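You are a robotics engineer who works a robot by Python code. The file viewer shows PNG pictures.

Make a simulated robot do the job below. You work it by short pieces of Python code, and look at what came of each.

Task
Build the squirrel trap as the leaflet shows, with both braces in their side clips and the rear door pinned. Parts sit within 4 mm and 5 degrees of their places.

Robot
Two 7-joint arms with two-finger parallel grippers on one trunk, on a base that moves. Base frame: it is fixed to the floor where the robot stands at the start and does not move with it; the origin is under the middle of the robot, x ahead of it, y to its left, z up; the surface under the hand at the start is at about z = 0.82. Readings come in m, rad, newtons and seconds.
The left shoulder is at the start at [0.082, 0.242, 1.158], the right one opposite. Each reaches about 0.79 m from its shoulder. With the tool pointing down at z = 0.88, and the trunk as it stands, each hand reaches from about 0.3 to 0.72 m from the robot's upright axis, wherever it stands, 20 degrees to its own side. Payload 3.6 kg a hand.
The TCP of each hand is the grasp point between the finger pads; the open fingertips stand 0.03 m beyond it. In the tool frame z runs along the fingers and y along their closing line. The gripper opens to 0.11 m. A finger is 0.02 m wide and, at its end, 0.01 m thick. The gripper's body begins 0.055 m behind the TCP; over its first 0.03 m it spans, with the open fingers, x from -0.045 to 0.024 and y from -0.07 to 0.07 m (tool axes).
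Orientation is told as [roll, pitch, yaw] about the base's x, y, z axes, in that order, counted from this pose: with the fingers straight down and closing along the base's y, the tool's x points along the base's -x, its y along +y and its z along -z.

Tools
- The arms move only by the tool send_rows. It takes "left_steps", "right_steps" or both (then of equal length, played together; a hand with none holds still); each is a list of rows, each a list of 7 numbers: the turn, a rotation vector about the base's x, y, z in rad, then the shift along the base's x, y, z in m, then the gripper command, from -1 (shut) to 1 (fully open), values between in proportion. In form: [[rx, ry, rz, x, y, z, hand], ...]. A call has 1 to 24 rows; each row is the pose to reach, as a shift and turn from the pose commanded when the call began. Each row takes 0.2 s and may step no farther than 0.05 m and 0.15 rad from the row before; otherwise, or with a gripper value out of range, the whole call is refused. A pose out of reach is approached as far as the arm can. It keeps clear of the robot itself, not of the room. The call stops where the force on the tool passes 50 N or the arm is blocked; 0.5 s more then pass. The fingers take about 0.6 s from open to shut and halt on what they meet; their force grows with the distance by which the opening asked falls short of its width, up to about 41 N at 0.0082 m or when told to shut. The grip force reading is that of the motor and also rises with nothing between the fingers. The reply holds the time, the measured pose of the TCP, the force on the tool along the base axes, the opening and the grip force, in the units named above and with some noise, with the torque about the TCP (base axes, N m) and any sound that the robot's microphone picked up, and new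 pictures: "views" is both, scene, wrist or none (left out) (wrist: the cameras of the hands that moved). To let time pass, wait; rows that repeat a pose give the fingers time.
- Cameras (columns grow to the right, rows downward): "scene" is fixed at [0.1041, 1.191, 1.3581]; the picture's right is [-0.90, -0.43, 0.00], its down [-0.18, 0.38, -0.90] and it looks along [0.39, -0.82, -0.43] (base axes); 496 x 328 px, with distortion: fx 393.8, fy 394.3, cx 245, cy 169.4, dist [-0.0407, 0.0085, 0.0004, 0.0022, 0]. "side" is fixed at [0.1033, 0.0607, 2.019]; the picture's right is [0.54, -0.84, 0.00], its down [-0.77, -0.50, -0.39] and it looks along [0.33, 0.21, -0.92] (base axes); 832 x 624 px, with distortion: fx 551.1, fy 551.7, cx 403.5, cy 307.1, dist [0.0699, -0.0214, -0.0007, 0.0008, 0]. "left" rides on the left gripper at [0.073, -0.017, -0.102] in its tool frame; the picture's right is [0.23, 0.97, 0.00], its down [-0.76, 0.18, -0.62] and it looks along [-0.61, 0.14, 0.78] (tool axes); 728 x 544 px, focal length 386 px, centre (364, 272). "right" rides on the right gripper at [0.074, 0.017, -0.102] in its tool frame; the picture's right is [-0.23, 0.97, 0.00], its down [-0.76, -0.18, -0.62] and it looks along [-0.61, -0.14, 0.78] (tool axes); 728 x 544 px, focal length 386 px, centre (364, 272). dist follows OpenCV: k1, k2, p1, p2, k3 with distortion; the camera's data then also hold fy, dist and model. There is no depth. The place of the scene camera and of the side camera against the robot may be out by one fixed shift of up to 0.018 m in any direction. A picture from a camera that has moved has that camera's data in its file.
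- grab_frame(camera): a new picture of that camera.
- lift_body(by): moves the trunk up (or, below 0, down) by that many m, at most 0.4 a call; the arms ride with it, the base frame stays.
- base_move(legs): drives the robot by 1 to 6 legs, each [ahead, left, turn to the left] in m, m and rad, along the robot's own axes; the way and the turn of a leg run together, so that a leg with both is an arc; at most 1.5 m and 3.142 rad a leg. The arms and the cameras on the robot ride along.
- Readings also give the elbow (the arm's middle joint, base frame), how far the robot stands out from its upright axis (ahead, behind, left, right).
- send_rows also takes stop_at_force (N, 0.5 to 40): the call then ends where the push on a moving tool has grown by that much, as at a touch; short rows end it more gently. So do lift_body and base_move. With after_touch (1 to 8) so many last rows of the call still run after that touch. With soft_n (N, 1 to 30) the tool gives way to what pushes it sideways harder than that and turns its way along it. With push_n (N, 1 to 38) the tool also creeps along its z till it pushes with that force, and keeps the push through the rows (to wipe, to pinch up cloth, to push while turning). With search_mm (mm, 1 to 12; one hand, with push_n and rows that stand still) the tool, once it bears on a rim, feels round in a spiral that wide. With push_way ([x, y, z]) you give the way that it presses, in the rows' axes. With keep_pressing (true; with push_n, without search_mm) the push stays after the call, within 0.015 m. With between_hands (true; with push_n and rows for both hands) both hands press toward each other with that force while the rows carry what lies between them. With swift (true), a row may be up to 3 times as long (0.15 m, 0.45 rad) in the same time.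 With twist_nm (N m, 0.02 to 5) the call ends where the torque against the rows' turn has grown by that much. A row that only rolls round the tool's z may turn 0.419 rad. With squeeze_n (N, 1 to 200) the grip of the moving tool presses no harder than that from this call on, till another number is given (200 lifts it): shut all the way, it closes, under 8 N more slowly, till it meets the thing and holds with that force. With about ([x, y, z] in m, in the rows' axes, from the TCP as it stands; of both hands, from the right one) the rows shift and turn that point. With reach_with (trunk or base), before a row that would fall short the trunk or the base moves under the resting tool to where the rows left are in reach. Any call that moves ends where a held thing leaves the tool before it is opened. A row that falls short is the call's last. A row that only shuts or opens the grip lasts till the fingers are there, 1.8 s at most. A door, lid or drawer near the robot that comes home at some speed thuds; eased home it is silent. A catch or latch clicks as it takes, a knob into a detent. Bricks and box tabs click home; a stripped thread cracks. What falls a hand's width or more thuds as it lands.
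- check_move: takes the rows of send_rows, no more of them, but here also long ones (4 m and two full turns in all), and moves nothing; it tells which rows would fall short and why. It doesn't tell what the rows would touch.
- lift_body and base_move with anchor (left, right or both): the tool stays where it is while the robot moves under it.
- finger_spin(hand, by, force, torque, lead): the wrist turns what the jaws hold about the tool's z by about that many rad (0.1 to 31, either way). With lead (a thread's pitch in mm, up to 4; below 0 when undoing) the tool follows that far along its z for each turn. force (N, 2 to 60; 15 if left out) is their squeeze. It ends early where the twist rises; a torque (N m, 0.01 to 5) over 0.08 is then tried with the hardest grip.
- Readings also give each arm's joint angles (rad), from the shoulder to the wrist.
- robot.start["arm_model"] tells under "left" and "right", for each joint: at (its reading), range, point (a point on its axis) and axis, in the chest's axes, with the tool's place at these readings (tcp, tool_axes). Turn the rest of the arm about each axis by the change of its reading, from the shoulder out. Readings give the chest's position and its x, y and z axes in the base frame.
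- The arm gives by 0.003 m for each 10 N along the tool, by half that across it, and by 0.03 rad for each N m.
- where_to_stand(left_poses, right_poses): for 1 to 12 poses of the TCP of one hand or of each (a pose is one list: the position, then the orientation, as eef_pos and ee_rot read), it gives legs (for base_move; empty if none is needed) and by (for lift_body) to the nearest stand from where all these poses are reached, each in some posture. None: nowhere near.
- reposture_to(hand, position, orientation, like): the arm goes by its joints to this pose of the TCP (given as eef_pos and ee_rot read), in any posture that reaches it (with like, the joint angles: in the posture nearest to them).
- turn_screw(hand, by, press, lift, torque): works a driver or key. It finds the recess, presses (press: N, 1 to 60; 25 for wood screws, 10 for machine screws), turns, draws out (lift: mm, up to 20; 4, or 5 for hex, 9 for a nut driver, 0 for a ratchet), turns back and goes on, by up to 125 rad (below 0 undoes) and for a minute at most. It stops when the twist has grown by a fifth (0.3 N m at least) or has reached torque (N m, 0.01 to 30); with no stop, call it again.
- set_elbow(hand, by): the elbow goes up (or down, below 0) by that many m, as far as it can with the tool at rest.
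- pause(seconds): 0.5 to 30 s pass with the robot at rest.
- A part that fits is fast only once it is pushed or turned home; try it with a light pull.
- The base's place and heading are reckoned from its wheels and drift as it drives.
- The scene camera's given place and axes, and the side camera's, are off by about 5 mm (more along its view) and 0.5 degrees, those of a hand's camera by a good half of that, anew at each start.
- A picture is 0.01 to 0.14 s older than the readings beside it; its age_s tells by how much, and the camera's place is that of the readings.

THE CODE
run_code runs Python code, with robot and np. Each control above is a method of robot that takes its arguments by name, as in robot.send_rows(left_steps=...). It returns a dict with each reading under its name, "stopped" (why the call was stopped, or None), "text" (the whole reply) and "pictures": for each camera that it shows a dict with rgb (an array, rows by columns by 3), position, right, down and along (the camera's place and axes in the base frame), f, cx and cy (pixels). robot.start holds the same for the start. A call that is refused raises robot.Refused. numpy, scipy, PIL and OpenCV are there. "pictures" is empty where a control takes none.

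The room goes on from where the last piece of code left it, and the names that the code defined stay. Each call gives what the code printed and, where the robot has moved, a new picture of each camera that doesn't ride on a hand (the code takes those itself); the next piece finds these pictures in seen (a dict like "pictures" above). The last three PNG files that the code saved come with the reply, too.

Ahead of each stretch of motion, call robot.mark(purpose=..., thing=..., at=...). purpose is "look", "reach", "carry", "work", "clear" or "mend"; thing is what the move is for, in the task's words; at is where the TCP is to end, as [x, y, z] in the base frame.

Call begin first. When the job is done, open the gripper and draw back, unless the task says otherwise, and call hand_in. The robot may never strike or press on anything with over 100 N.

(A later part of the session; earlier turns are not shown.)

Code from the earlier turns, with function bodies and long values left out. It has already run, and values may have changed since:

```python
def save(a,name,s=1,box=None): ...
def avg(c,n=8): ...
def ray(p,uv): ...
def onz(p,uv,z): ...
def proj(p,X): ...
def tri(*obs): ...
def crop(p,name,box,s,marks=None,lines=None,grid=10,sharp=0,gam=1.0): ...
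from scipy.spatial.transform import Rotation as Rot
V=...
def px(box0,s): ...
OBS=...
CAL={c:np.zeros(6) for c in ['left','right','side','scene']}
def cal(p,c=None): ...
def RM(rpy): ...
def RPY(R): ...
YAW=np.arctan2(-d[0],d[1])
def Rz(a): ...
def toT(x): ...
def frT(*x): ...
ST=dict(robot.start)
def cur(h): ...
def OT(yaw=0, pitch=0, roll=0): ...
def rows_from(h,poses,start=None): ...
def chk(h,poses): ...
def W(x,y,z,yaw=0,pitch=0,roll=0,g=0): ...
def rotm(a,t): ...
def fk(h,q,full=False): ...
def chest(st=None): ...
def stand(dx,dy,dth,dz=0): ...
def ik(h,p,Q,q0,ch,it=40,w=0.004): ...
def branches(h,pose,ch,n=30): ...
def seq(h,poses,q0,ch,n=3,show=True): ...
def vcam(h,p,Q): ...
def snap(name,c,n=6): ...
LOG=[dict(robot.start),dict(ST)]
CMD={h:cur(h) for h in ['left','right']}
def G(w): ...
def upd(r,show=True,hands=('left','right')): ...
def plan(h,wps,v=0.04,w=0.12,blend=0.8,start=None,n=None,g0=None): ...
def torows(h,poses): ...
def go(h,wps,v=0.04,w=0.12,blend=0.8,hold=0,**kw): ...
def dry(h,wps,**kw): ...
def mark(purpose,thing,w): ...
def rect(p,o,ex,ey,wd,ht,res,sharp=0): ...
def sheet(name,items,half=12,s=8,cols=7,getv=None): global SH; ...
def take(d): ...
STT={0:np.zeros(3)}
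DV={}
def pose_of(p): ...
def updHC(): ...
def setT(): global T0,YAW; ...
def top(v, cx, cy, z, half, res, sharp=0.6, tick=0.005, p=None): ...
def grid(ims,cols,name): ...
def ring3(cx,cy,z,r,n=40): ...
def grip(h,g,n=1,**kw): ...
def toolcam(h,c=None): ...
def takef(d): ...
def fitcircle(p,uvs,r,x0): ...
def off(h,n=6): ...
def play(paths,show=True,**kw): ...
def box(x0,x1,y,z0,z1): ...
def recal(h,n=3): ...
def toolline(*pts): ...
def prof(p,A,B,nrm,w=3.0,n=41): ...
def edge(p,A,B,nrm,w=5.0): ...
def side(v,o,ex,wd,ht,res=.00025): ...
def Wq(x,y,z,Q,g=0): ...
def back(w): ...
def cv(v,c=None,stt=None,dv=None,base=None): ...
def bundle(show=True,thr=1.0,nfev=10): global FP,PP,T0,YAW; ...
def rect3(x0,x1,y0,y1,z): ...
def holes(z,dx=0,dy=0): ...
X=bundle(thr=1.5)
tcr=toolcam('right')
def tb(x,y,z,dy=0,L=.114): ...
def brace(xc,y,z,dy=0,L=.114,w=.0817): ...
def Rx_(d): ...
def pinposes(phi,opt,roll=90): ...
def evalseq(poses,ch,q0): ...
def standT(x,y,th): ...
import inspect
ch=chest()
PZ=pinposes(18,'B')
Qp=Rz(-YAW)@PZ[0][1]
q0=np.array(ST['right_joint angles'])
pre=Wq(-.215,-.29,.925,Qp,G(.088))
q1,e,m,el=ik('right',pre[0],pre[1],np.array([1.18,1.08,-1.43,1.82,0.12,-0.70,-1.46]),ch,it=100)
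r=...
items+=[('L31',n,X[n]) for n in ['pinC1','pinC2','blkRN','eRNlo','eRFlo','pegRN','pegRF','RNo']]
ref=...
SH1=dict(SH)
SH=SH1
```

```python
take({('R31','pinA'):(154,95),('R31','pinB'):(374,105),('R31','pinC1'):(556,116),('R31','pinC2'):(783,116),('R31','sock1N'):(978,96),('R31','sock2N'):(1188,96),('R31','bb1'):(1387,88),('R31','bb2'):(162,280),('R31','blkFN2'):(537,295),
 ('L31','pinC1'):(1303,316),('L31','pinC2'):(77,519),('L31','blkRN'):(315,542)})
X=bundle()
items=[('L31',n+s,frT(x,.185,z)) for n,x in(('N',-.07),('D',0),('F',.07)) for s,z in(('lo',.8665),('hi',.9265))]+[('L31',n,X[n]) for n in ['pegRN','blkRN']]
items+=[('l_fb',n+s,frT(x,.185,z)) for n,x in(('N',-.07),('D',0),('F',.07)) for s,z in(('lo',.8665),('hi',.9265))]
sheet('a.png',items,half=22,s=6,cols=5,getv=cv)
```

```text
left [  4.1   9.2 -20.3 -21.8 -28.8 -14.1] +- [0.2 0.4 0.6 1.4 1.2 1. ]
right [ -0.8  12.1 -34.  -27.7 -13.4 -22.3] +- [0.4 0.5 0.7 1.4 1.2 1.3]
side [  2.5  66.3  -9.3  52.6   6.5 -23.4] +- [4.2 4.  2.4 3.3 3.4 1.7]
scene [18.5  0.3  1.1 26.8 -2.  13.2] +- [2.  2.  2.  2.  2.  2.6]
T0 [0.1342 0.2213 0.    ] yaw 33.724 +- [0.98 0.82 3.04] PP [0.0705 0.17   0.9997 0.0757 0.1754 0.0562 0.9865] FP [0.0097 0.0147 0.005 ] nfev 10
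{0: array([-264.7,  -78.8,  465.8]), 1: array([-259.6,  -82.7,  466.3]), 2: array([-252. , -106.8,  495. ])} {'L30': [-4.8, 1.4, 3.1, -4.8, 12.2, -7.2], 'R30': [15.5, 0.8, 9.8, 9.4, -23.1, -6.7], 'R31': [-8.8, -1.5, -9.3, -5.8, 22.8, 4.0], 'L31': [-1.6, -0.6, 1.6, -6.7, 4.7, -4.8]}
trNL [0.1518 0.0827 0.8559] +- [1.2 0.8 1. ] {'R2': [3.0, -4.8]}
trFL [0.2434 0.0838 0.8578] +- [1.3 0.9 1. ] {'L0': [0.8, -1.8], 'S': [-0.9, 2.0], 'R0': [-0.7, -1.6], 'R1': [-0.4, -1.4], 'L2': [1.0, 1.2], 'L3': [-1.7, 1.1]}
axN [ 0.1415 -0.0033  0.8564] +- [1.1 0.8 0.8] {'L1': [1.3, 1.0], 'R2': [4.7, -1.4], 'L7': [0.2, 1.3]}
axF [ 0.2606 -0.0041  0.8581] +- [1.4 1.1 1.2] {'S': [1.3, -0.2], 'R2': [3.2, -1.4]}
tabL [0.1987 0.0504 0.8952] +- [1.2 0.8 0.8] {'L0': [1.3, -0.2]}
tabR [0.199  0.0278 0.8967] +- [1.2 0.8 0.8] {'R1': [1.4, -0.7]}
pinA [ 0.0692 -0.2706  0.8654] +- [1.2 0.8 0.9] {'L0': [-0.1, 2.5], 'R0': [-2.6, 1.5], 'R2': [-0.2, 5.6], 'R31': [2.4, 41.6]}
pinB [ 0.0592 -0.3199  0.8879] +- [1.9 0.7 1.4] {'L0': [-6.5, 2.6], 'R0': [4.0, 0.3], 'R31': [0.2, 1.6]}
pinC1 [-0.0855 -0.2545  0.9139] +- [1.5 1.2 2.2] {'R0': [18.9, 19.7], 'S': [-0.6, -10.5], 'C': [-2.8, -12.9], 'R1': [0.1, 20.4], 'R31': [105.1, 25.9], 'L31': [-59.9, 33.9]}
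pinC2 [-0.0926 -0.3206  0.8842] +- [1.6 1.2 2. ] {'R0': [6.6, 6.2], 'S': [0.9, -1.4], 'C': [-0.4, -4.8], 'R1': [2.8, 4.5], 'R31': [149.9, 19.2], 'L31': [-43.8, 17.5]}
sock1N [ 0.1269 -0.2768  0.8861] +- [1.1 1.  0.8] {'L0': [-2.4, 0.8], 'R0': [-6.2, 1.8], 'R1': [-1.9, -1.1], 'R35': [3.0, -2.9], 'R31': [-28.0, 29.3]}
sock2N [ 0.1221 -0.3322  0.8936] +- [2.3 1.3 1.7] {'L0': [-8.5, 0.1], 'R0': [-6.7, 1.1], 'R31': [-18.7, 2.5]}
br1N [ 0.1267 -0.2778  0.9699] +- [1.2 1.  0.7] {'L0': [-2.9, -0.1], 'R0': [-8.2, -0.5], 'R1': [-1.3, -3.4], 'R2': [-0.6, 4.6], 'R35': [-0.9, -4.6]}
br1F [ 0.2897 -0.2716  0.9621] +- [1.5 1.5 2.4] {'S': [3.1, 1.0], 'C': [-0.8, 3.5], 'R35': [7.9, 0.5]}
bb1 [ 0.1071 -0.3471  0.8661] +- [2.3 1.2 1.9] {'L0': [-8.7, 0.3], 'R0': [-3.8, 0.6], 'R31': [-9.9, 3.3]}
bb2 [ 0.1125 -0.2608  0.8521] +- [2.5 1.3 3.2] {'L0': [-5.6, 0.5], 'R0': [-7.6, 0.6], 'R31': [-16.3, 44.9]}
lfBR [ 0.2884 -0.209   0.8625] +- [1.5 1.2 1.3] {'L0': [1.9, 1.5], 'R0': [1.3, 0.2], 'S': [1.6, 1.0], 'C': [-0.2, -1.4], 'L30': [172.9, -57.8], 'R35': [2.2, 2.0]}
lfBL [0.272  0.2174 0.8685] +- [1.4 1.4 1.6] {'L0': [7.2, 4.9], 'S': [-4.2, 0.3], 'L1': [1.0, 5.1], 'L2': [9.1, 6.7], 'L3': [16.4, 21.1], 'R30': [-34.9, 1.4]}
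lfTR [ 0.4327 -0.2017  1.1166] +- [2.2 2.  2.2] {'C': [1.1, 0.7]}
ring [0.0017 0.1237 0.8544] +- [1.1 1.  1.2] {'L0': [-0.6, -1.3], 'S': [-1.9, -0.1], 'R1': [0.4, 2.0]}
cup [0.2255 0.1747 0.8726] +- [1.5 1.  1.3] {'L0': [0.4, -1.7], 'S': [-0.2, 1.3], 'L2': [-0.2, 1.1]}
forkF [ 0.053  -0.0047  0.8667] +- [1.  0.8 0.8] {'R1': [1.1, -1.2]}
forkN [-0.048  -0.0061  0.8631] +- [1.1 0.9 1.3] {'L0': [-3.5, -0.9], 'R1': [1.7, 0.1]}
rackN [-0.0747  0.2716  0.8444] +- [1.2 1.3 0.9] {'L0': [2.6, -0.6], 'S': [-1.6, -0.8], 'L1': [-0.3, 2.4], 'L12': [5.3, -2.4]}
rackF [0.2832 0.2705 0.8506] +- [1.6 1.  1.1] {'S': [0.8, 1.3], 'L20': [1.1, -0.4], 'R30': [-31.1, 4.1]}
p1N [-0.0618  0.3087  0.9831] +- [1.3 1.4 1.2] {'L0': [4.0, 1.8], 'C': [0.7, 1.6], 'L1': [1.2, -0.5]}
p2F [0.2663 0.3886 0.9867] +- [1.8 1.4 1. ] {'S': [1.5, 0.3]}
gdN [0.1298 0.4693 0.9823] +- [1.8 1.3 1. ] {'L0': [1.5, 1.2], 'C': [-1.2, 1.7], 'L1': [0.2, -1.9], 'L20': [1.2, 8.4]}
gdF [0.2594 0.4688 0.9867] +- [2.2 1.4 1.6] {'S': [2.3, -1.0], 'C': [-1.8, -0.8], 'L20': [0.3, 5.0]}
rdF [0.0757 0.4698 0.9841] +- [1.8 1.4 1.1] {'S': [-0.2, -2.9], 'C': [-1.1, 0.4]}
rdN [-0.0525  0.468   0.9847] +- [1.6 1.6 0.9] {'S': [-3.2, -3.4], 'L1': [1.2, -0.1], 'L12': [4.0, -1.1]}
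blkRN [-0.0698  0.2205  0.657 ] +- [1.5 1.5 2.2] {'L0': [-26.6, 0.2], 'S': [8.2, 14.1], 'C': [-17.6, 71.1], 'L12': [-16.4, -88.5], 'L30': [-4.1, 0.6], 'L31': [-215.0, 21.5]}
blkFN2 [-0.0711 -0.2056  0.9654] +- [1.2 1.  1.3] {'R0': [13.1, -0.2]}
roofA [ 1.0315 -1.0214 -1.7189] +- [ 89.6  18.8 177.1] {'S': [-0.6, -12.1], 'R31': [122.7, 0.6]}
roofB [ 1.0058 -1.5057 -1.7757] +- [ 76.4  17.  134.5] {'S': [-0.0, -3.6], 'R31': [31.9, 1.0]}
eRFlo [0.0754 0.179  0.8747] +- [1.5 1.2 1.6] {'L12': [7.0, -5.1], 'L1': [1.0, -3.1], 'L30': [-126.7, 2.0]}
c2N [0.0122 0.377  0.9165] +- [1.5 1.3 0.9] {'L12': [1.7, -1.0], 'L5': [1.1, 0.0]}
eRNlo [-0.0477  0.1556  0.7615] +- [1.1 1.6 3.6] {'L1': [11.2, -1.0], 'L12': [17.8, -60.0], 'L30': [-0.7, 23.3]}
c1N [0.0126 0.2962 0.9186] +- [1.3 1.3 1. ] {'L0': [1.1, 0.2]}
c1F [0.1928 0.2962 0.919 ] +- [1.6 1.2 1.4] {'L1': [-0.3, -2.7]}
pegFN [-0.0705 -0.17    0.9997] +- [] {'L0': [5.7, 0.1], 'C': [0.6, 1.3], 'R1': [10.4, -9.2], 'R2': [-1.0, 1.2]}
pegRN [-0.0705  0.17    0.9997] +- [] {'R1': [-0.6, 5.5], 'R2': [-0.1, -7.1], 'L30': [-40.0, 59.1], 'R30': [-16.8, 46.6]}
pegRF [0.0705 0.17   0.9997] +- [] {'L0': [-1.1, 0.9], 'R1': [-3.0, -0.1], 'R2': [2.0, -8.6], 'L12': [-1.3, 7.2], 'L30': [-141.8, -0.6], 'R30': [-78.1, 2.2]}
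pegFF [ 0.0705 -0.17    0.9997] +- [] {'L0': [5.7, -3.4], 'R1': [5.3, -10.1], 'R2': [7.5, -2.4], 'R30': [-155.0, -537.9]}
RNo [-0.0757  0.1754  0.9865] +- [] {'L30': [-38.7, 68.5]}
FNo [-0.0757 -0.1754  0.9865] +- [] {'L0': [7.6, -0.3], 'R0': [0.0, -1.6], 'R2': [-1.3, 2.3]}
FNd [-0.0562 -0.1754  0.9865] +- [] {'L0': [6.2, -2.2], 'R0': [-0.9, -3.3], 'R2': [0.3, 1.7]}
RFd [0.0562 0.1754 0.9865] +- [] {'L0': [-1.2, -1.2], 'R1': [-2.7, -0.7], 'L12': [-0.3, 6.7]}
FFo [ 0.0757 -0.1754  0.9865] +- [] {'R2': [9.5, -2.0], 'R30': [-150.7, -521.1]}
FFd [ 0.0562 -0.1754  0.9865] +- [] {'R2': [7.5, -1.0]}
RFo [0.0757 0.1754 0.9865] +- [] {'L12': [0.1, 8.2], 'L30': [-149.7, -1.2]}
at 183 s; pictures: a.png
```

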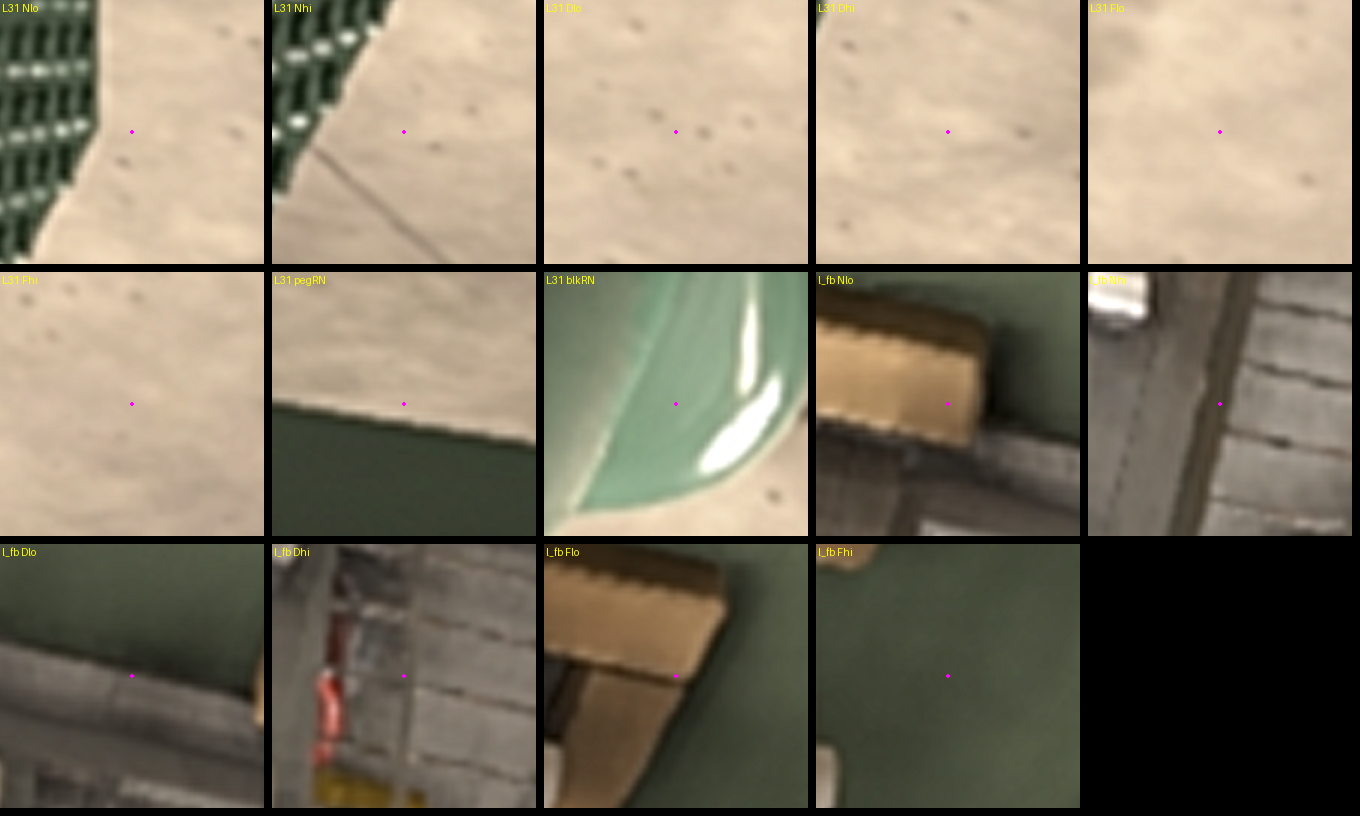

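```python
new={'R31':['pinA','pinB','pinC1','pinC2','sock1N','sock2N','bb1','bb2','blkFN2'],'L31':['pinC1','pinC2','blkRN']}
ren={'L30':'LC0','R30':'RC0','L31':'LC1','R31':'RC1'}
for o,n_ in ren.items():
    V[n_]=V.pop(o); DV.pop(o,None)
    for n in OBS:
        if o in OBS[n]:
            uv=OBS[n].pop(o)
            if n in new.get(o,[]): OBS[n][n_]=uv
for n in [n for n in OBS if not OBS[n]]: del OBS[n]
for c in CAL: CAL[c]=np.zeros(6)
DV.clear(); STT.update({0:np.array([-0.0016,0.0045,0.014]),1:np.array([-0.0016,0.0037,0.0137]),2:np.zeros(3)})
T0=np.array([.3966,.311,0]); YAW=0.13477244248318582; PP=np.array([.0701,.1699,.9792,.0758,.1757,.0559,.9661]); FP=np.array([.01,.03,.0005])
print({v:(V[v]['stand'],sum(v in OBS[n] for n in OBS)) for v in V})
X=bundle(False,nfev=10); X=bundle(nfev=10)
```

```text
{'L0': (0, 35), 'R0': (0, 21), 'S': (0, 31), 'C': (0, 26), 'L1': (1, 21), 'R1': (1, 19), 'S1': (1, 0), 'C1': (1, 0), 'R2': (1, 14), 'L2': (1, 6), 'L3': (1, 2), 'L4': (1, 0), 'L5': (1, 7), 'R5': (1, 0), 'L6': (1, 0), 'R6': (1, 0), 'L7': (1, 7), 'L8': (1, 0), 'L9': (1, 0), 'R9': (1, 0), 'L10': (1, 0), 'R10': (1, 0), 'S10': (1, 0), 'C10': (1, 0), 'L11': (1, 0), 'R11': (1, 0), 'S11': (1, 0), 'C11': (1, 0), 'L12': (1, 12), 'L13': (1, 0), 'L14': (1, 0), 'R14': (1, 0), 'S14': (1, 0), 'C14': (1, 0), 'L15': (1, 0), 'R15': (1, 0), 'S15': (1, 0), 'C15': (1, 0), 'L16': (1, 0), 'S16': (1, 0), 'C16': (1, 0), 'L17': (1, 0), 'R17': (1, 0), 'S17': (1, 0), 'C17': (1, 0), 'L18': (1, 0), 'R18': (1, 0), 'S18': (1, 0), 'C18': (1, 0), 'L19': (1, 0), 'R19': (1, 0), 'S19': (1, 0), 'C19': (1, 0), 'L20': (1, 3), 'L21': (1, 0), 'L22': (1, 0), 'R22': (1, 0), 'S22': (1, 0), 'C22': (1, 0), 'L23': (1, 0), 'R23': (1, 0), 'L24': (1, 0), 'L25': (1, 0), 'R25': (1, 0), 'S25': (1, 0), 'C25': (1, 0), 'L26':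 (1, 0), 'L27': (1, 0), 'C27': (1, 0), 'C28': (1, 0), 'R32': (2, 0), 'R33': (2, 0), 'L33': (2, 0), 'S33': (2, 0), 'C33': (2, 0), 'R34': (2, 0), 'L34': (2, 0), 'S34': (2, 0), 'C34': (2, 0), 'R35': (2, 4), 'L35': (2, 0), 'S35': (2, 0), 'C35': (2, 0), 'R36': (2, 0), 'R37': (2, 0), 'R38': (2, 0), 'L38': (2, 0), 'S38': (2, 0), 'C38': (2, 0), 'R39': (2, 0), 'L39': (2, 0), 'S39': (2, 0), 'C39': (2, 0), 'R40': (2, 0), 'L40': (2, 0), 'S40': (2, 0), 'R41': (2, 0), 'L41': (2, 0), 'R42': (2, 0), 'R43': (2, 0), 'L43': (2, 0), 'S43': (2, 0), 'R44': (2, 0), 'S44': (2, 0), 's_fb': (2, 0), 'r_fb': (2, 0), 'l_fb': (2, 0), 's30': (3, 0), 'LC0': (3, 0), 'RC0': (3, 0), 'LC1': (3, 3), 'RC1': (3, 9)}
left [-0.9  1.8 -2.6 -0.1 -1.3  2.1] +- [0.2 0.4 0.5 1.  1.  0.9]
right [ 1.4 -0.6 -1.9 -2.1 -2.2  0.4] +- [0.2 0.4 0.5 1.  1.1 1. ]
side [ 9.  14.9  1.1  3.5 -7.7 -3.2] +- [4.1 3.9 1.7 3.1 3.2 1.4]
scene [12.3  1.4  7.4  3.2  4.5  8. ] +- [1.7 1.6 1.7 1.6 1.7 2.1]
T0 [0.3958 0.3039 0.    ] yaw 6.903 +- [0.71 0.67 1.63] PP [0.0701 0.17   0.9791 0.0758 0.1756 0.0559 0.9663] FP [0.0096 0.03   0.0019] nfev 9
{0: array([-2.5, -2.5, -0.3]), 1: array([-2.7, -3.4, -0.9]), 2: array([ -2.6,  -5.9, -13.9])} {'LC1': [0.1, -0.2, 0.0, 0.0, -0.1, -0.2], 'RC1': [-0.1, 0.2, -0.3, 0.1, 0.6, 0.7]}
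tabR [0.1948 0.0288 0.8709] +- [0.8 0.8 0.7] {'S': [1.3, 0.6]}
br1N [ 0.1188 -0.2653  0.9429] +- [0.8 0.8 0.6] {'R2': [-0.9, 1.1]}
bb2 [ 0.1053 -0.2447  0.8265] +- [1.1 0.8 0.9] {'L0': [-0.9, 1.2], 'RC1': [-0.8, 1.3]}
lfBL [0.2796 0.2163 0.8238] +- [1.3 1.1 1.4] {'L1': [0.3, 1.1]}
p1N [-0.0623  0.3074  0.9669] +- [0.9 0.8 0.8] {'L0': [0.1, 1.4], 'C': [0.5, 1.1]}
c1F [0.1903 0.2985 0.8998] +- [1.1 1.1 1.3] {'L1': [-0.3, -1.3]}
pegFN [-0.0701 -0.17    0.9791] +- [] {'R0': [1.7, 1.0]}
pegRN [-0.0701  0.17    0.9791] +- [] {'R1': [-0.3, 1.1], 'L5': [-0.1, -1.1]}
pegFF [ 0.0701 -0.17    0.9791] +- [] {'L0': [-0.5, 1.7]}
at 183 s; pictures: none, as the robot has not moved
```

```python
EY={n+s:(x,.185,z) for n,x in(('N',-.07),('D',0),('F',.07)) for s,z in(('lo',.8665),('hi',.9265))}
items=[('LC1','e'+n,frT(*p)) for n,p in EY.items()]+[('LC1',n,X[n]) for n in ['pegRN','blkRN']]
items+=[('l_fb','e'+n,frT(*p)) for n,p in EY.items()]+[('l_fb',n,X[n]) for n in ['pegRN','pegRF','blkRN']]+[('r_fb',n,X[n]) for n in ['pegFF','pinC1','pinC2']]
sheet('a.png',items,half=20,s=6,cols=5,getv=cv)
```

```text
at 183 s; pictures: a.png
```

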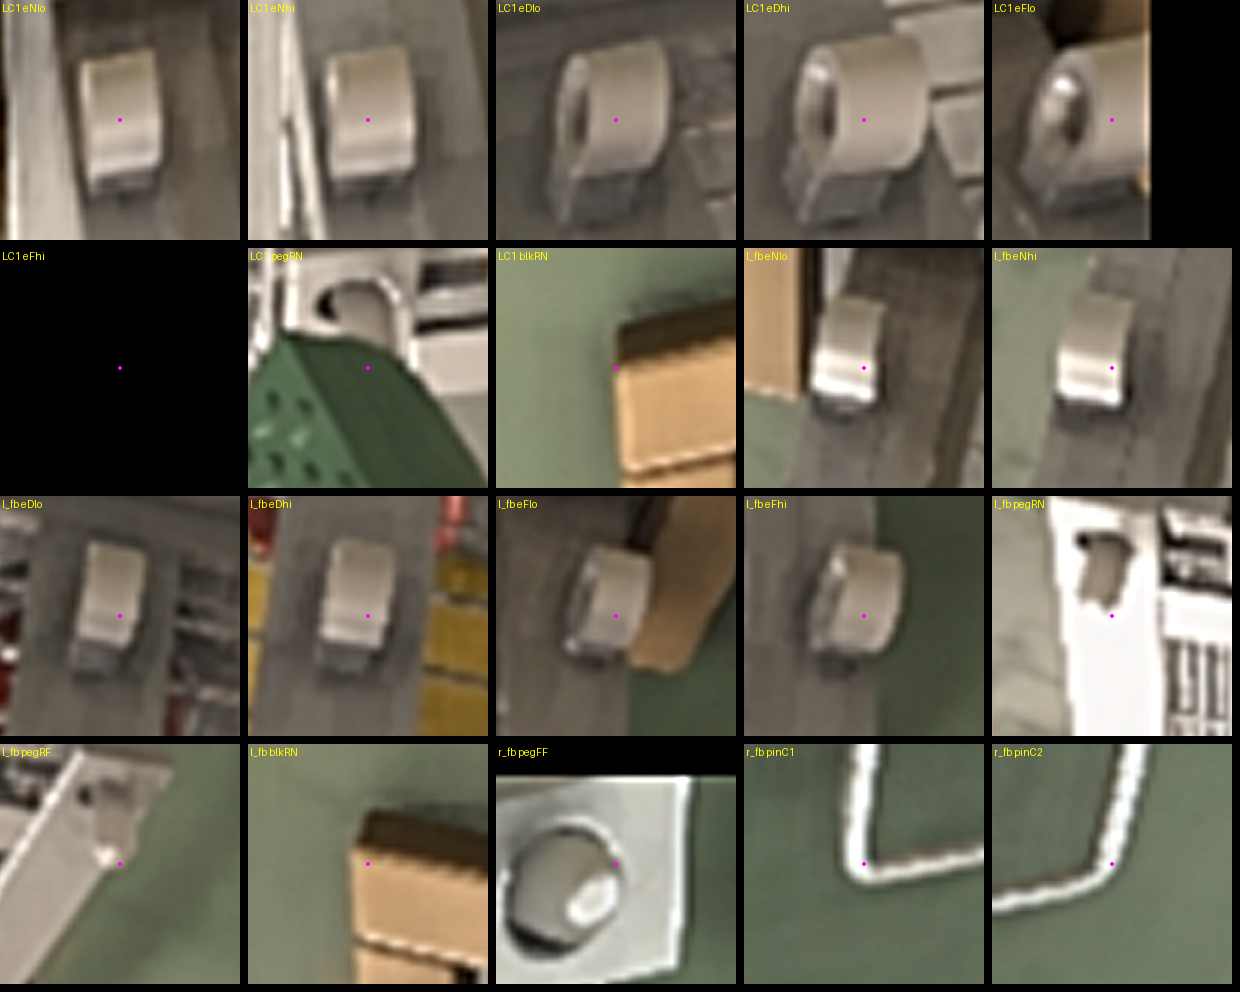

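```python
take({('LC1','eNlo'):(121,116),('LC1','eNhi'):(371,116),('LC1','eDlo'):(614,112),('LC1','eDhi'):(862,109),
('l_fb','eNlo'):(848,352),('l_fb','eNhi'):(1095,352),('l_fb','eDlo'):(112,596),('l_fb','eDhi'):(358,595),('l_fb','eFlo'):(611,600),('l_fb','eFhi'):(862,599),
('l_fb','pegRN'):(1102,602),('l_fb','pegRF'):(110,854),('l_fb','blkRN'):(353,850),('r_fb','pegFF'):(592,898),('r_fb','pinC1'):(859,876),('r_fb','pinC2'):(1106,876)})
OBS['eRNlo'].update(OBS.pop('eNlo')); OBS['eRFlo'].update(OBS.pop('eFlo'))
X=bundle()
for n in ['eRNlo','eNhi','eDlo','eDhi','eRFlo','pinA','pinB','pinC1','pinC2','blkRN']: print(n,toT(X[n]).round(4),list(OBS[n]))
c=cv('RC1')
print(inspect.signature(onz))
for uv in[(300,289),(400,272),(480,259)]: print('edge',toT(onz(c,uv,.82)))
crop(c,'a.png',(300,40,500,310),5,lines=[np.array([X['pinA'],X['pinC1'],X['pinC2'],X['pinB']]),frT([[-.149,-.2,.82],[-.149,-.4,.82]])],grid=10)
```

```text
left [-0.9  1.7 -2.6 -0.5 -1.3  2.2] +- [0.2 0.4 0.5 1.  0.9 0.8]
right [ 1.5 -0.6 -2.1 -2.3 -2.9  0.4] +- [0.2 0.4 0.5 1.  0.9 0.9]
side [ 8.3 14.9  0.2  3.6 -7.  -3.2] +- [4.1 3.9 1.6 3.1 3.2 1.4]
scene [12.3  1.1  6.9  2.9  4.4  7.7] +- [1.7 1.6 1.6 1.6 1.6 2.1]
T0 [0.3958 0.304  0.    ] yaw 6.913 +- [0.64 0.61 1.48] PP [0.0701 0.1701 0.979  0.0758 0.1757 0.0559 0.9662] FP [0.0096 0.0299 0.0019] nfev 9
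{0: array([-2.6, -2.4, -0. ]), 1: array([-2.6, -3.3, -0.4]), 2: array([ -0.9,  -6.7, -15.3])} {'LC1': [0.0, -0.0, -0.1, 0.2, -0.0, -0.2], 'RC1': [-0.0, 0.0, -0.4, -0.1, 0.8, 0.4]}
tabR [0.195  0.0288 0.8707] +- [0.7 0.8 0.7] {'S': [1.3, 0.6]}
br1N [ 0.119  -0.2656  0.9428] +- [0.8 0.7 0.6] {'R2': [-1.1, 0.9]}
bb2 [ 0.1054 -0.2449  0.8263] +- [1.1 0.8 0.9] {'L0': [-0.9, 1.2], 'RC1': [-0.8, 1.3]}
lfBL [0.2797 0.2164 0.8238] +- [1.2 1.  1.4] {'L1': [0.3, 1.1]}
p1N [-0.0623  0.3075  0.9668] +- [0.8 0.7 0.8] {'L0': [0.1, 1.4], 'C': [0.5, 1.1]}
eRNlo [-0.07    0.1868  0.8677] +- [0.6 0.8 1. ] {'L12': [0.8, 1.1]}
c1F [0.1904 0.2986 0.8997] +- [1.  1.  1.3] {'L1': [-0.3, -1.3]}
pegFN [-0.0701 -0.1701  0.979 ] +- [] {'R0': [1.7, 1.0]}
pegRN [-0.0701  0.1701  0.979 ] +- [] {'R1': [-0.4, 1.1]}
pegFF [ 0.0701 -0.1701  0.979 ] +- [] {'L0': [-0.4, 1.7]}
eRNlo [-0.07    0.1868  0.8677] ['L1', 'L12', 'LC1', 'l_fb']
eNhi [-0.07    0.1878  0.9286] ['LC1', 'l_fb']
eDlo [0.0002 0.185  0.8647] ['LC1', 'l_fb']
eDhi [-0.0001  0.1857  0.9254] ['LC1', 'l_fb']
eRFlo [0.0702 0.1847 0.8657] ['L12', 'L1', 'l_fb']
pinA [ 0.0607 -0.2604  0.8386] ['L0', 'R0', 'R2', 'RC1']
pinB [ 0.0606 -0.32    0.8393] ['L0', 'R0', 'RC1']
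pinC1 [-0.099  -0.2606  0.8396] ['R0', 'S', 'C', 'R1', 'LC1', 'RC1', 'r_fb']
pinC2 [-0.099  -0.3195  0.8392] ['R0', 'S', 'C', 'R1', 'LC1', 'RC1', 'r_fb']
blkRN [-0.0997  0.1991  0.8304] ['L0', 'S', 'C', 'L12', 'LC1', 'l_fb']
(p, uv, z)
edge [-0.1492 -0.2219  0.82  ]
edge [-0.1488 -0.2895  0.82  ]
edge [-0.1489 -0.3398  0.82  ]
at 183 s; pictures: a.png
```

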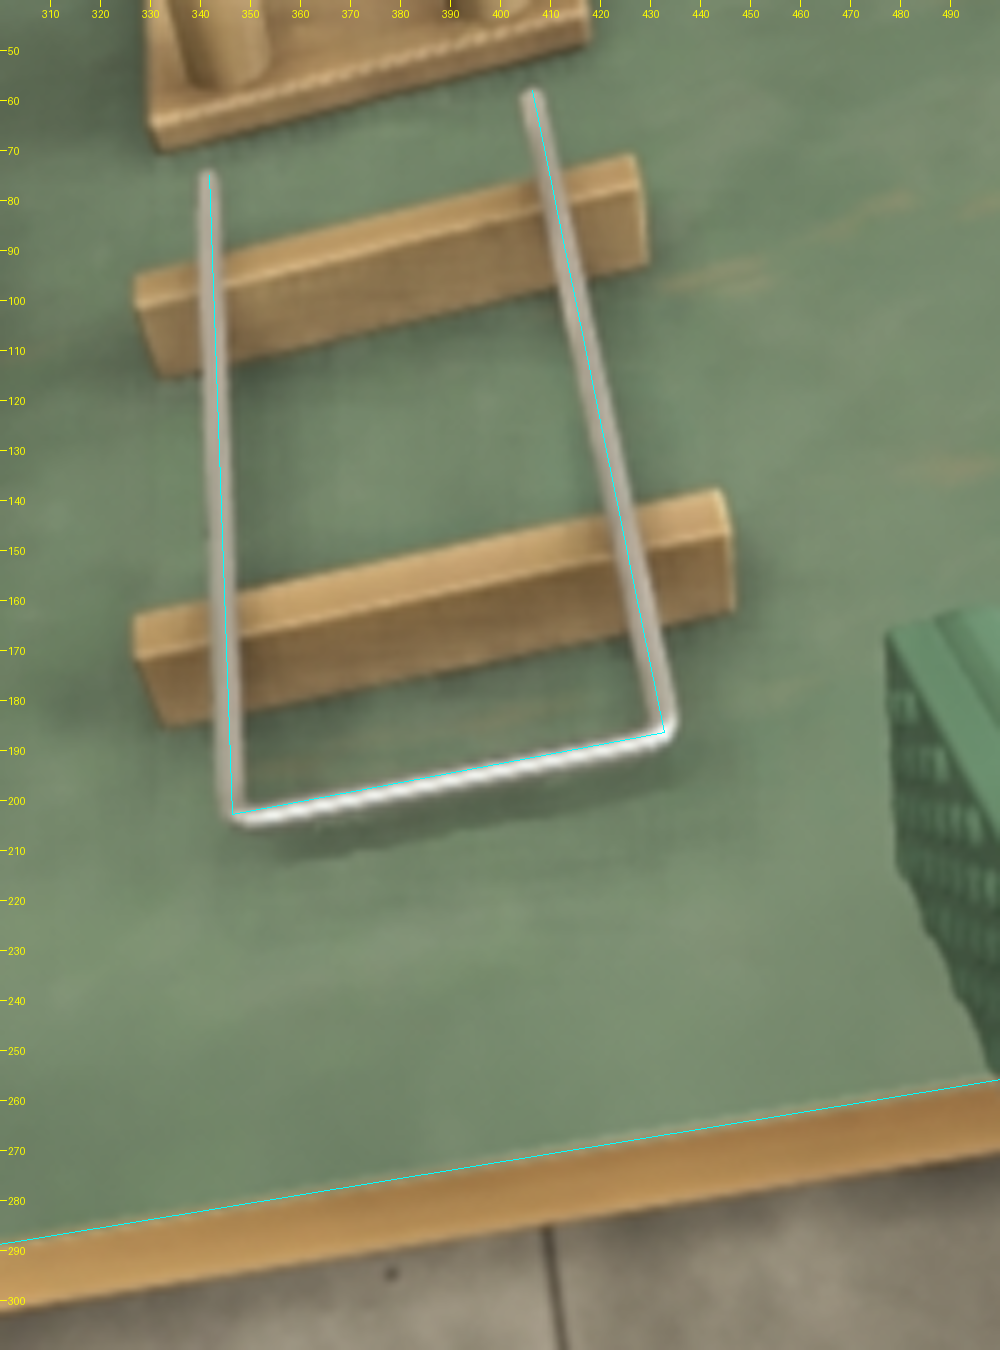

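```python
Qp=RM(np.radians([0,-72,0]))@Rz(np.pi); zp=Qp[:,2]; print(Qp.round(3))
tp=np.array([-.083,-.290,.8392])-.018*zp; print(tp)
wps=[Wq(*(tp+[-.03,0,.018]),Qp,G(.086)),Wq(*tp,Qp,G(.084))]
dry('right',wps,v=.03,w=.12,blend=.8)
mark('reach','U-pin for the rear door',wps[-1])
pl=plan('right',wps,.028,.12,.8); print([toT(p[0]).round(3).tolist() for p in pl])
play({'right':pl})
print(toT(ST['right_elbow']))
snap('RC2','right'); c=cv('RC2')
crop(c,'a.png',(180,0,580,330),3,lines=[np.array([X['pinA'],X['pinC1'],X['pinC2'],X['pinB']])],grid=20)
```

```text
[[ 0.309  0.     0.951]
 [ 0.    -1.     0.   ]
 [ 0.951  0.    -0.309]]
[-0.1001 -0.29    0.8448]
7 rows; every row is in reach
[[-0.203, -0.286, 0.92], [-0.184, -0.287, 0.905], [-0.165, -0.288, 0.89], [-0.146, -0.289, 0.876], [-0.127, -0.29, 0.862], [-0.107, -0.29, 0.849], [-0.1, -0.29, 0.845]]
t 184.5 stopped: None
  right T [-0.0996 -0.2912  0.8447] rpy [ -0.46  71.91 179.6 ] F [0.5, -0.6, 0.3] M [0.01, 0.05, 0.01] open 0.0845 grip 0.0 q [1.031, 0.873, -1.365, 1.459, -0.333, -0.545, -1.204]
  > right joints allow a turn about the tool's z of: [6.283, -2.793]
  meas-cmd mm [ 0.5 -1.2 -0.1] deg [0.14 0.09 0.03]
[-0.523  -0.3916  1.024 ]
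RC2 cam in tool [ 0.0742  0.0159 -0.1026]
at 184 s; pictures: scene, side, a.png
```

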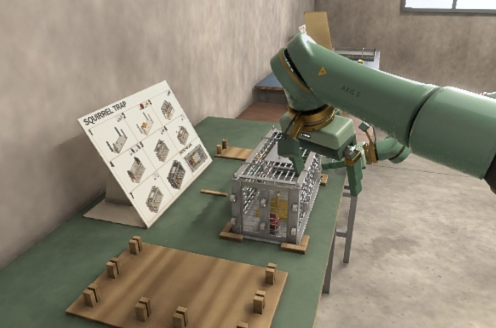

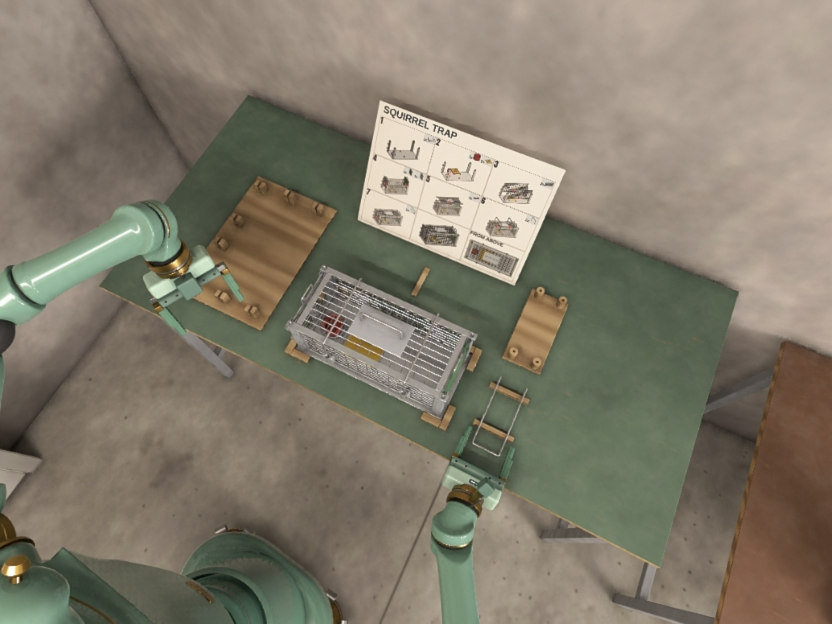

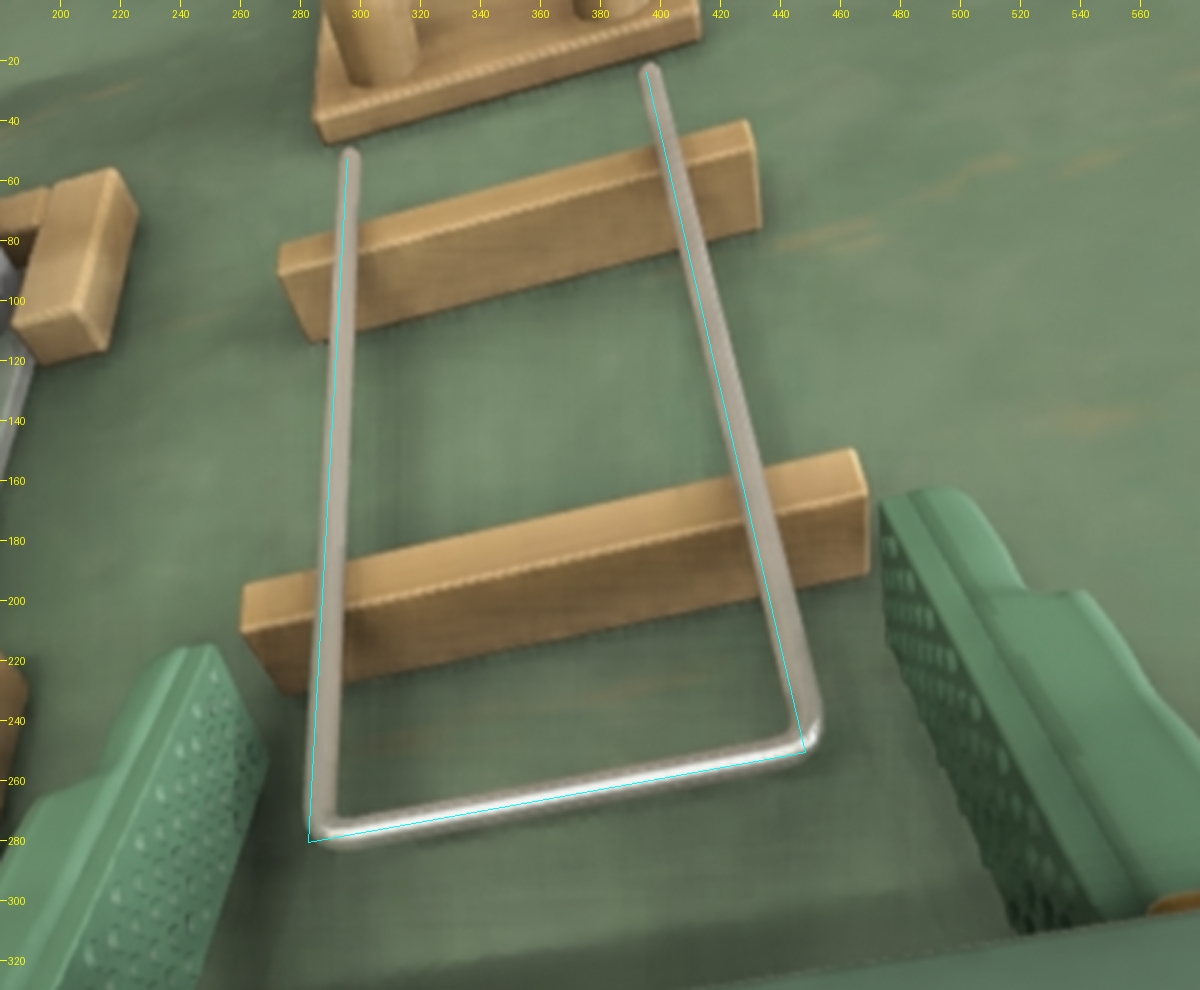

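```python
grip('right',-1)
snap('RC3','right'); c=cv('RC3')
crop(c,'a.png',(180,0,580,330),3,lines=[np.array([X['pinA'],X['pinC1'],X['pinC2'],X['pinB']])],grid=20)
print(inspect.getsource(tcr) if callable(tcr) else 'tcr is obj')
```

```text
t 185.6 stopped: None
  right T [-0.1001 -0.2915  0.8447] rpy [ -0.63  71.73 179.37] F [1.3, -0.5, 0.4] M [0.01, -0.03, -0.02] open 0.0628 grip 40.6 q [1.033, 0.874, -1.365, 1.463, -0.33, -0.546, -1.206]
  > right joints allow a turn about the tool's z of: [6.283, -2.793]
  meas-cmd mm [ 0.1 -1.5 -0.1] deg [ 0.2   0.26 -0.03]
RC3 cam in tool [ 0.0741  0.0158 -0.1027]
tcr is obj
at 186 s; pictures: scene, side, a.png
```

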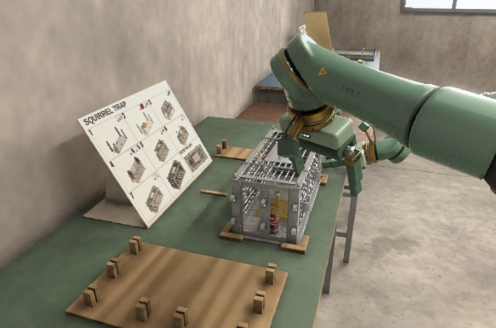

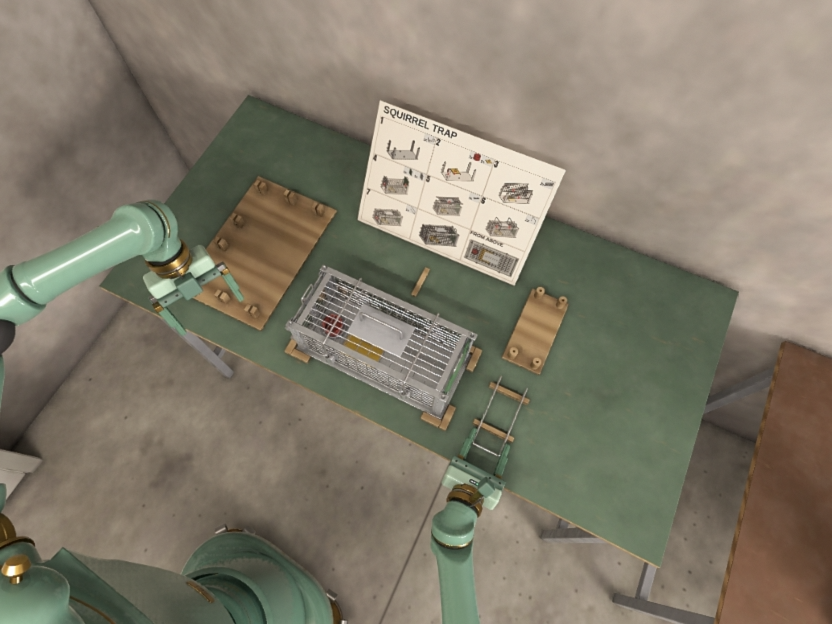

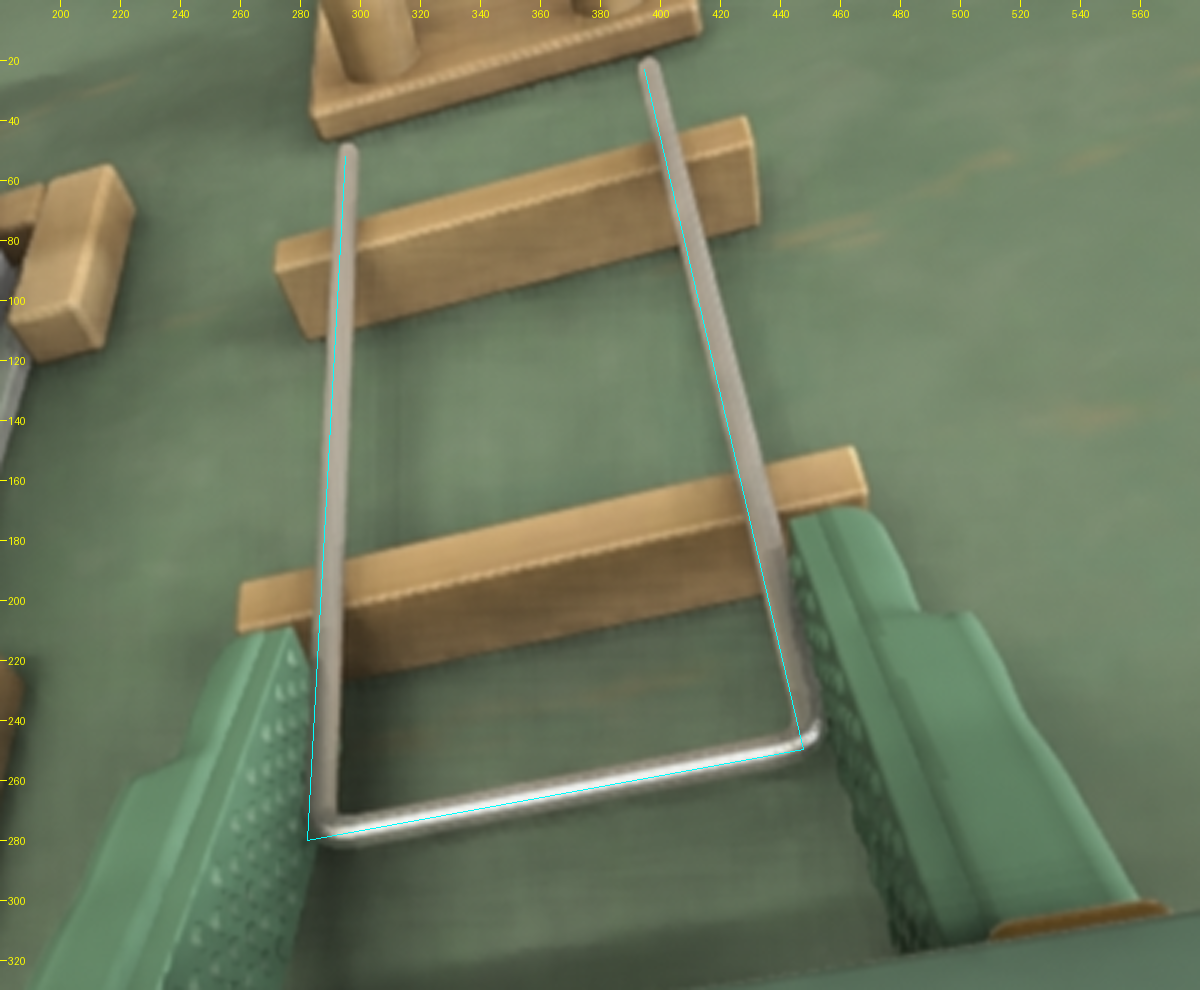

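```python
Qi=Rx_(90)@Qp
def PW(x,y,z,roll): return Wq(x,y,z,Rx_(roll)@Qp,-1)
wps=[PW(-.108,-.29,.866,0),PW(-.20,-.275,.90,8),PW(-.272,-.19,.91,28),PW(-.283,.0,.905,62),PW(-.275,.165,.897,88),PW(-.255,.180,.8965,90)]
pl=plan('right',wps,.04,.12,.8); print(len(pl))
PT=np.array([Qp.T@np.array([dx,s*.03,-.0056]) for dx in(.0009,.161) for s in(1,-1)])
for p,Q,g in pl: print(toT(p).round(3),[toT(p+Q@a).round(3).tolist() for a in PT[2:]])
q,w=seq('right',pl[::2]+[pl[-1],PW(-.18,.18,.8965,90),PW(-.11,.18,.8965,90)],ST['right_joint angles'],chest(),n=2); print(w)
dry('right',wps+[PW(-.11,.18,.8965,90)],v=.04,w=.12,blend=.8)
```

```text
18
[-0.107 -0.289  0.854] [[0.054, -0.259, 0.849], [0.054, -0.319, 0.848]]
[-0.133 -0.286  0.875] [[0.028, -0.256, 0.871], [0.028, -0.316, 0.868]]
[-0.168 -0.28   0.888] [[-0.007, -0.25, 0.885], [-0.007, -0.31, 0.88]]
[-0.2   -0.269  0.899] [[-0.039, -0.239, 0.898], [-0.039, -0.298, 0.888]]
[-0.225 -0.246  0.903] [[-0.064, -0.215, 0.906], [-0.064, -0.273, 0.89]]
[-0.248 -0.218  0.907] [[-0.087, -0.188, 0.912], [-0.087, -0.244, 0.891]]
[-0.267 -0.189  0.909] [[-0.106, -0.16, 0.918], [-0.106, -0.213, 0.89]]
[-0.274 -0.155  0.909] [[-0.113, -0.127, 0.921], [-0.113, -0.176, 0.888]]
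[-0.276 -0.118  0.908] [[-0.115, -0.092, 0.923], [-0.115, -0.137, 0.884]]
[-0.278 -0.082  0.907] [[-0.117, -0.058, 0.925], [-0.117, -0.098, 0.881]]
[-0.28  -0.046  0.906] [[-0.119, -0.024, 0.927], [-0.119, -0.059, 0.879]]
[-0.282 -0.01   0.905] [[-0.121, 0.01, 0.928], [-0.121, -0.02, 0.876]]
[-0.282  0.027  0.904] [[-0.121, 0.045, 0.929], [-0.121, 0.02, 0.874]]
[-0.28   0.065  0.902] [[-0.119, 0.08, 0.929], [-0.119, 0.061, 0.872]]
[-0.278  0.103  0.9  ] [[-0.117, 0.114, 0.928], [-0.117, 0.102, 0.87]]
[-0.276  0.14   0.898] [[-0.115, 0.149, 0.927], [-0.115, 0.143, 0.868]]
[-0.263  0.171  0.897] [[-0.102, 0.178, 0.927], [-0.102, 0.176, 0.867]]
[-0.255  0.18   0.896] [[-0.094, 0.186, 0.926], [-0.094, 0.186, 0.866]]
[-0.11 -0.29  0.85] [ -1.  72. 179.] q [ 1.03  0.9  -1.36  1.51 -0.3  -0.56 -1.22] err 0.000 m 1.01 el [-0.53 -0.4   1.03]
[-0.17 -0.28  0.89] [-16.  71. 164.] q [ 0.96  1.09 -1.31  1.84 -0.21 -0.69 -1.18] err 0.000 m 0.67 el [-0.58 -0.43  1.05]
[-0.22 -0.25  0.9 ] [-41.  67. 142.] q [ 0.82  1.19 -1.24  2.09 -0.22 -0.8  -0.99] err 0.000 m 0.42 el [-0.61 -0.44  1.06]
[-0.27 -0.19  0.91] [-60.  57. 125.] q [ 0.68  1.16 -1.2   2.27 -0.27 -0.94 -0.79] err 0.000 m 0.25 el [-0.62 -0.43  1.04]
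[-0.28 -0.12  0.91] [-70.  46. 116.] q [ 0.6   0.97 -1.17  2.3  -0.28 -1.04 -0.68] err 0.000 m 0.22 el [-0.61 -0.4   0.99]
[-0.28 -0.05  0.91] [-77.  34. 112.] q [ 0.55  0.74 -1.18  2.26 -0.35 -1.11 -0.57] err 0.000 m 0.26 el [-0.59 -0.35  0.94]
[-0.28  0.03  0.9 ] [-82.  22. 110.] q [ 0.52  0.5  -1.22  2.15 -0.47 -1.13 -0.41] err 0.000 m 0.37 el [-0.58 -0.29  0.9 ]
[-0.28  0.1   0.9 ] [-86.  11. 108.] q [ 0.54  0.28 -1.31  1.96 -0.6  -1.15 -0.17] err 0.000 m 0.55 el [-0.56 -0.22  0.88]
[-0.26  0.17  0.9 ] [-90.   1. 108.] q [ 0.63  0.08 -1.41  1.71 -0.68 -1.2   0.15] err 0.000 m 0.48 el [-0.53 -0.16  0.89]
[-0.25  0.18  0.9 ] [-90.   0. 108.] q [ 0.71  0.06 -1.48  1.66 -0.63 -1.26  0.26] err 0.000 m 0.46 el [-0.5  -0.16  0.9 ]
[-0.18  0.18  0.9 ] [-90.   0. 108.] q [ 0.9   0.   -1.49  1.43 -0.57 -1.15  0.37] err 0.000 m 0.40 el [-0.46 -0.15  0.93]
[-0.11  0.18  0.9 ] [-90.   0. 108.] q [ 1.04 -0.09 -1.53  1.13 -0.58 -0.99  0.52] err 0.000 m 0.31 el [-0.43 -0.12  0.97]
[np.float64(5.3765896088973685e-05), np.float64(0.2167230406268752)]
21 rows; every row is in reach
at 186 s; pictures: scene, side
```

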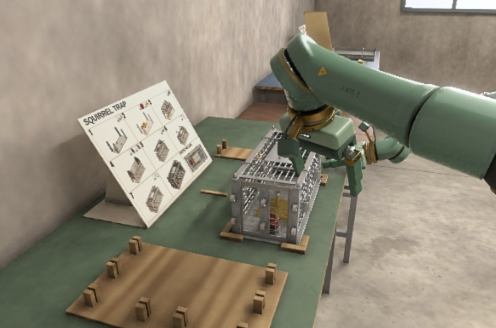

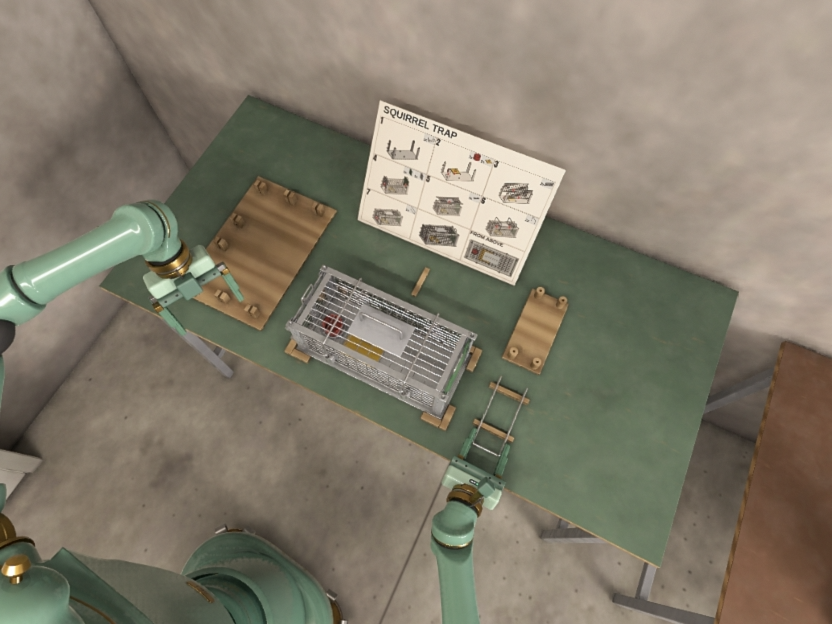

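```python
wps=[PW(-.108,-.29,.868,0),PW(-.215,-.282,.90,8),PW(-.28,-.20,.91,27),PW(-.285,.0,.905,62),PW(-.277,.165,.897,88),PW(-.255,.180,.8965,90)]
mark('carry','U-pin for the rear door',PW(-.11,.18,.8965,90))
go('right',wps,v=.038,w=.12,blend=.8)
print(toT(ST['right_elbow']))
snap('RC4','right'); snap('LC4','left'); snap('SC4','side'); snap('CC4','scene')
save(V['RC4']['rgb'],'a.png'); save(V['LC4']['rgb'],'b.png')
```

```text
t 190.0 stopped: None
  right T [-0.255   0.1807  0.8959] rpy [-89.73  -0.34 108.08] F [0.6, 1.6, 0.6] M [-0.01, 0.02, 0.01] open 0.0628 grip 40.4 q [0.517, 0.016, -1.269, 1.676, -0.794, -1.04, 0.044]
  > right joints allow a turn about the tool's z of: [1.222, -4.538]
  meas-cmd mm [ 0.   0.7 -0.6] deg [0.24 0.37 0.08]
[-0.5517 -0.141   0.8711]
RC4 cam in tool [ 0.0745  0.0168 -0.1038]
LC4 cam in tool [ 0.0744 -0.0171 -0.1026]
at 190 s; pictures: scene, side, a.png, b.png
```

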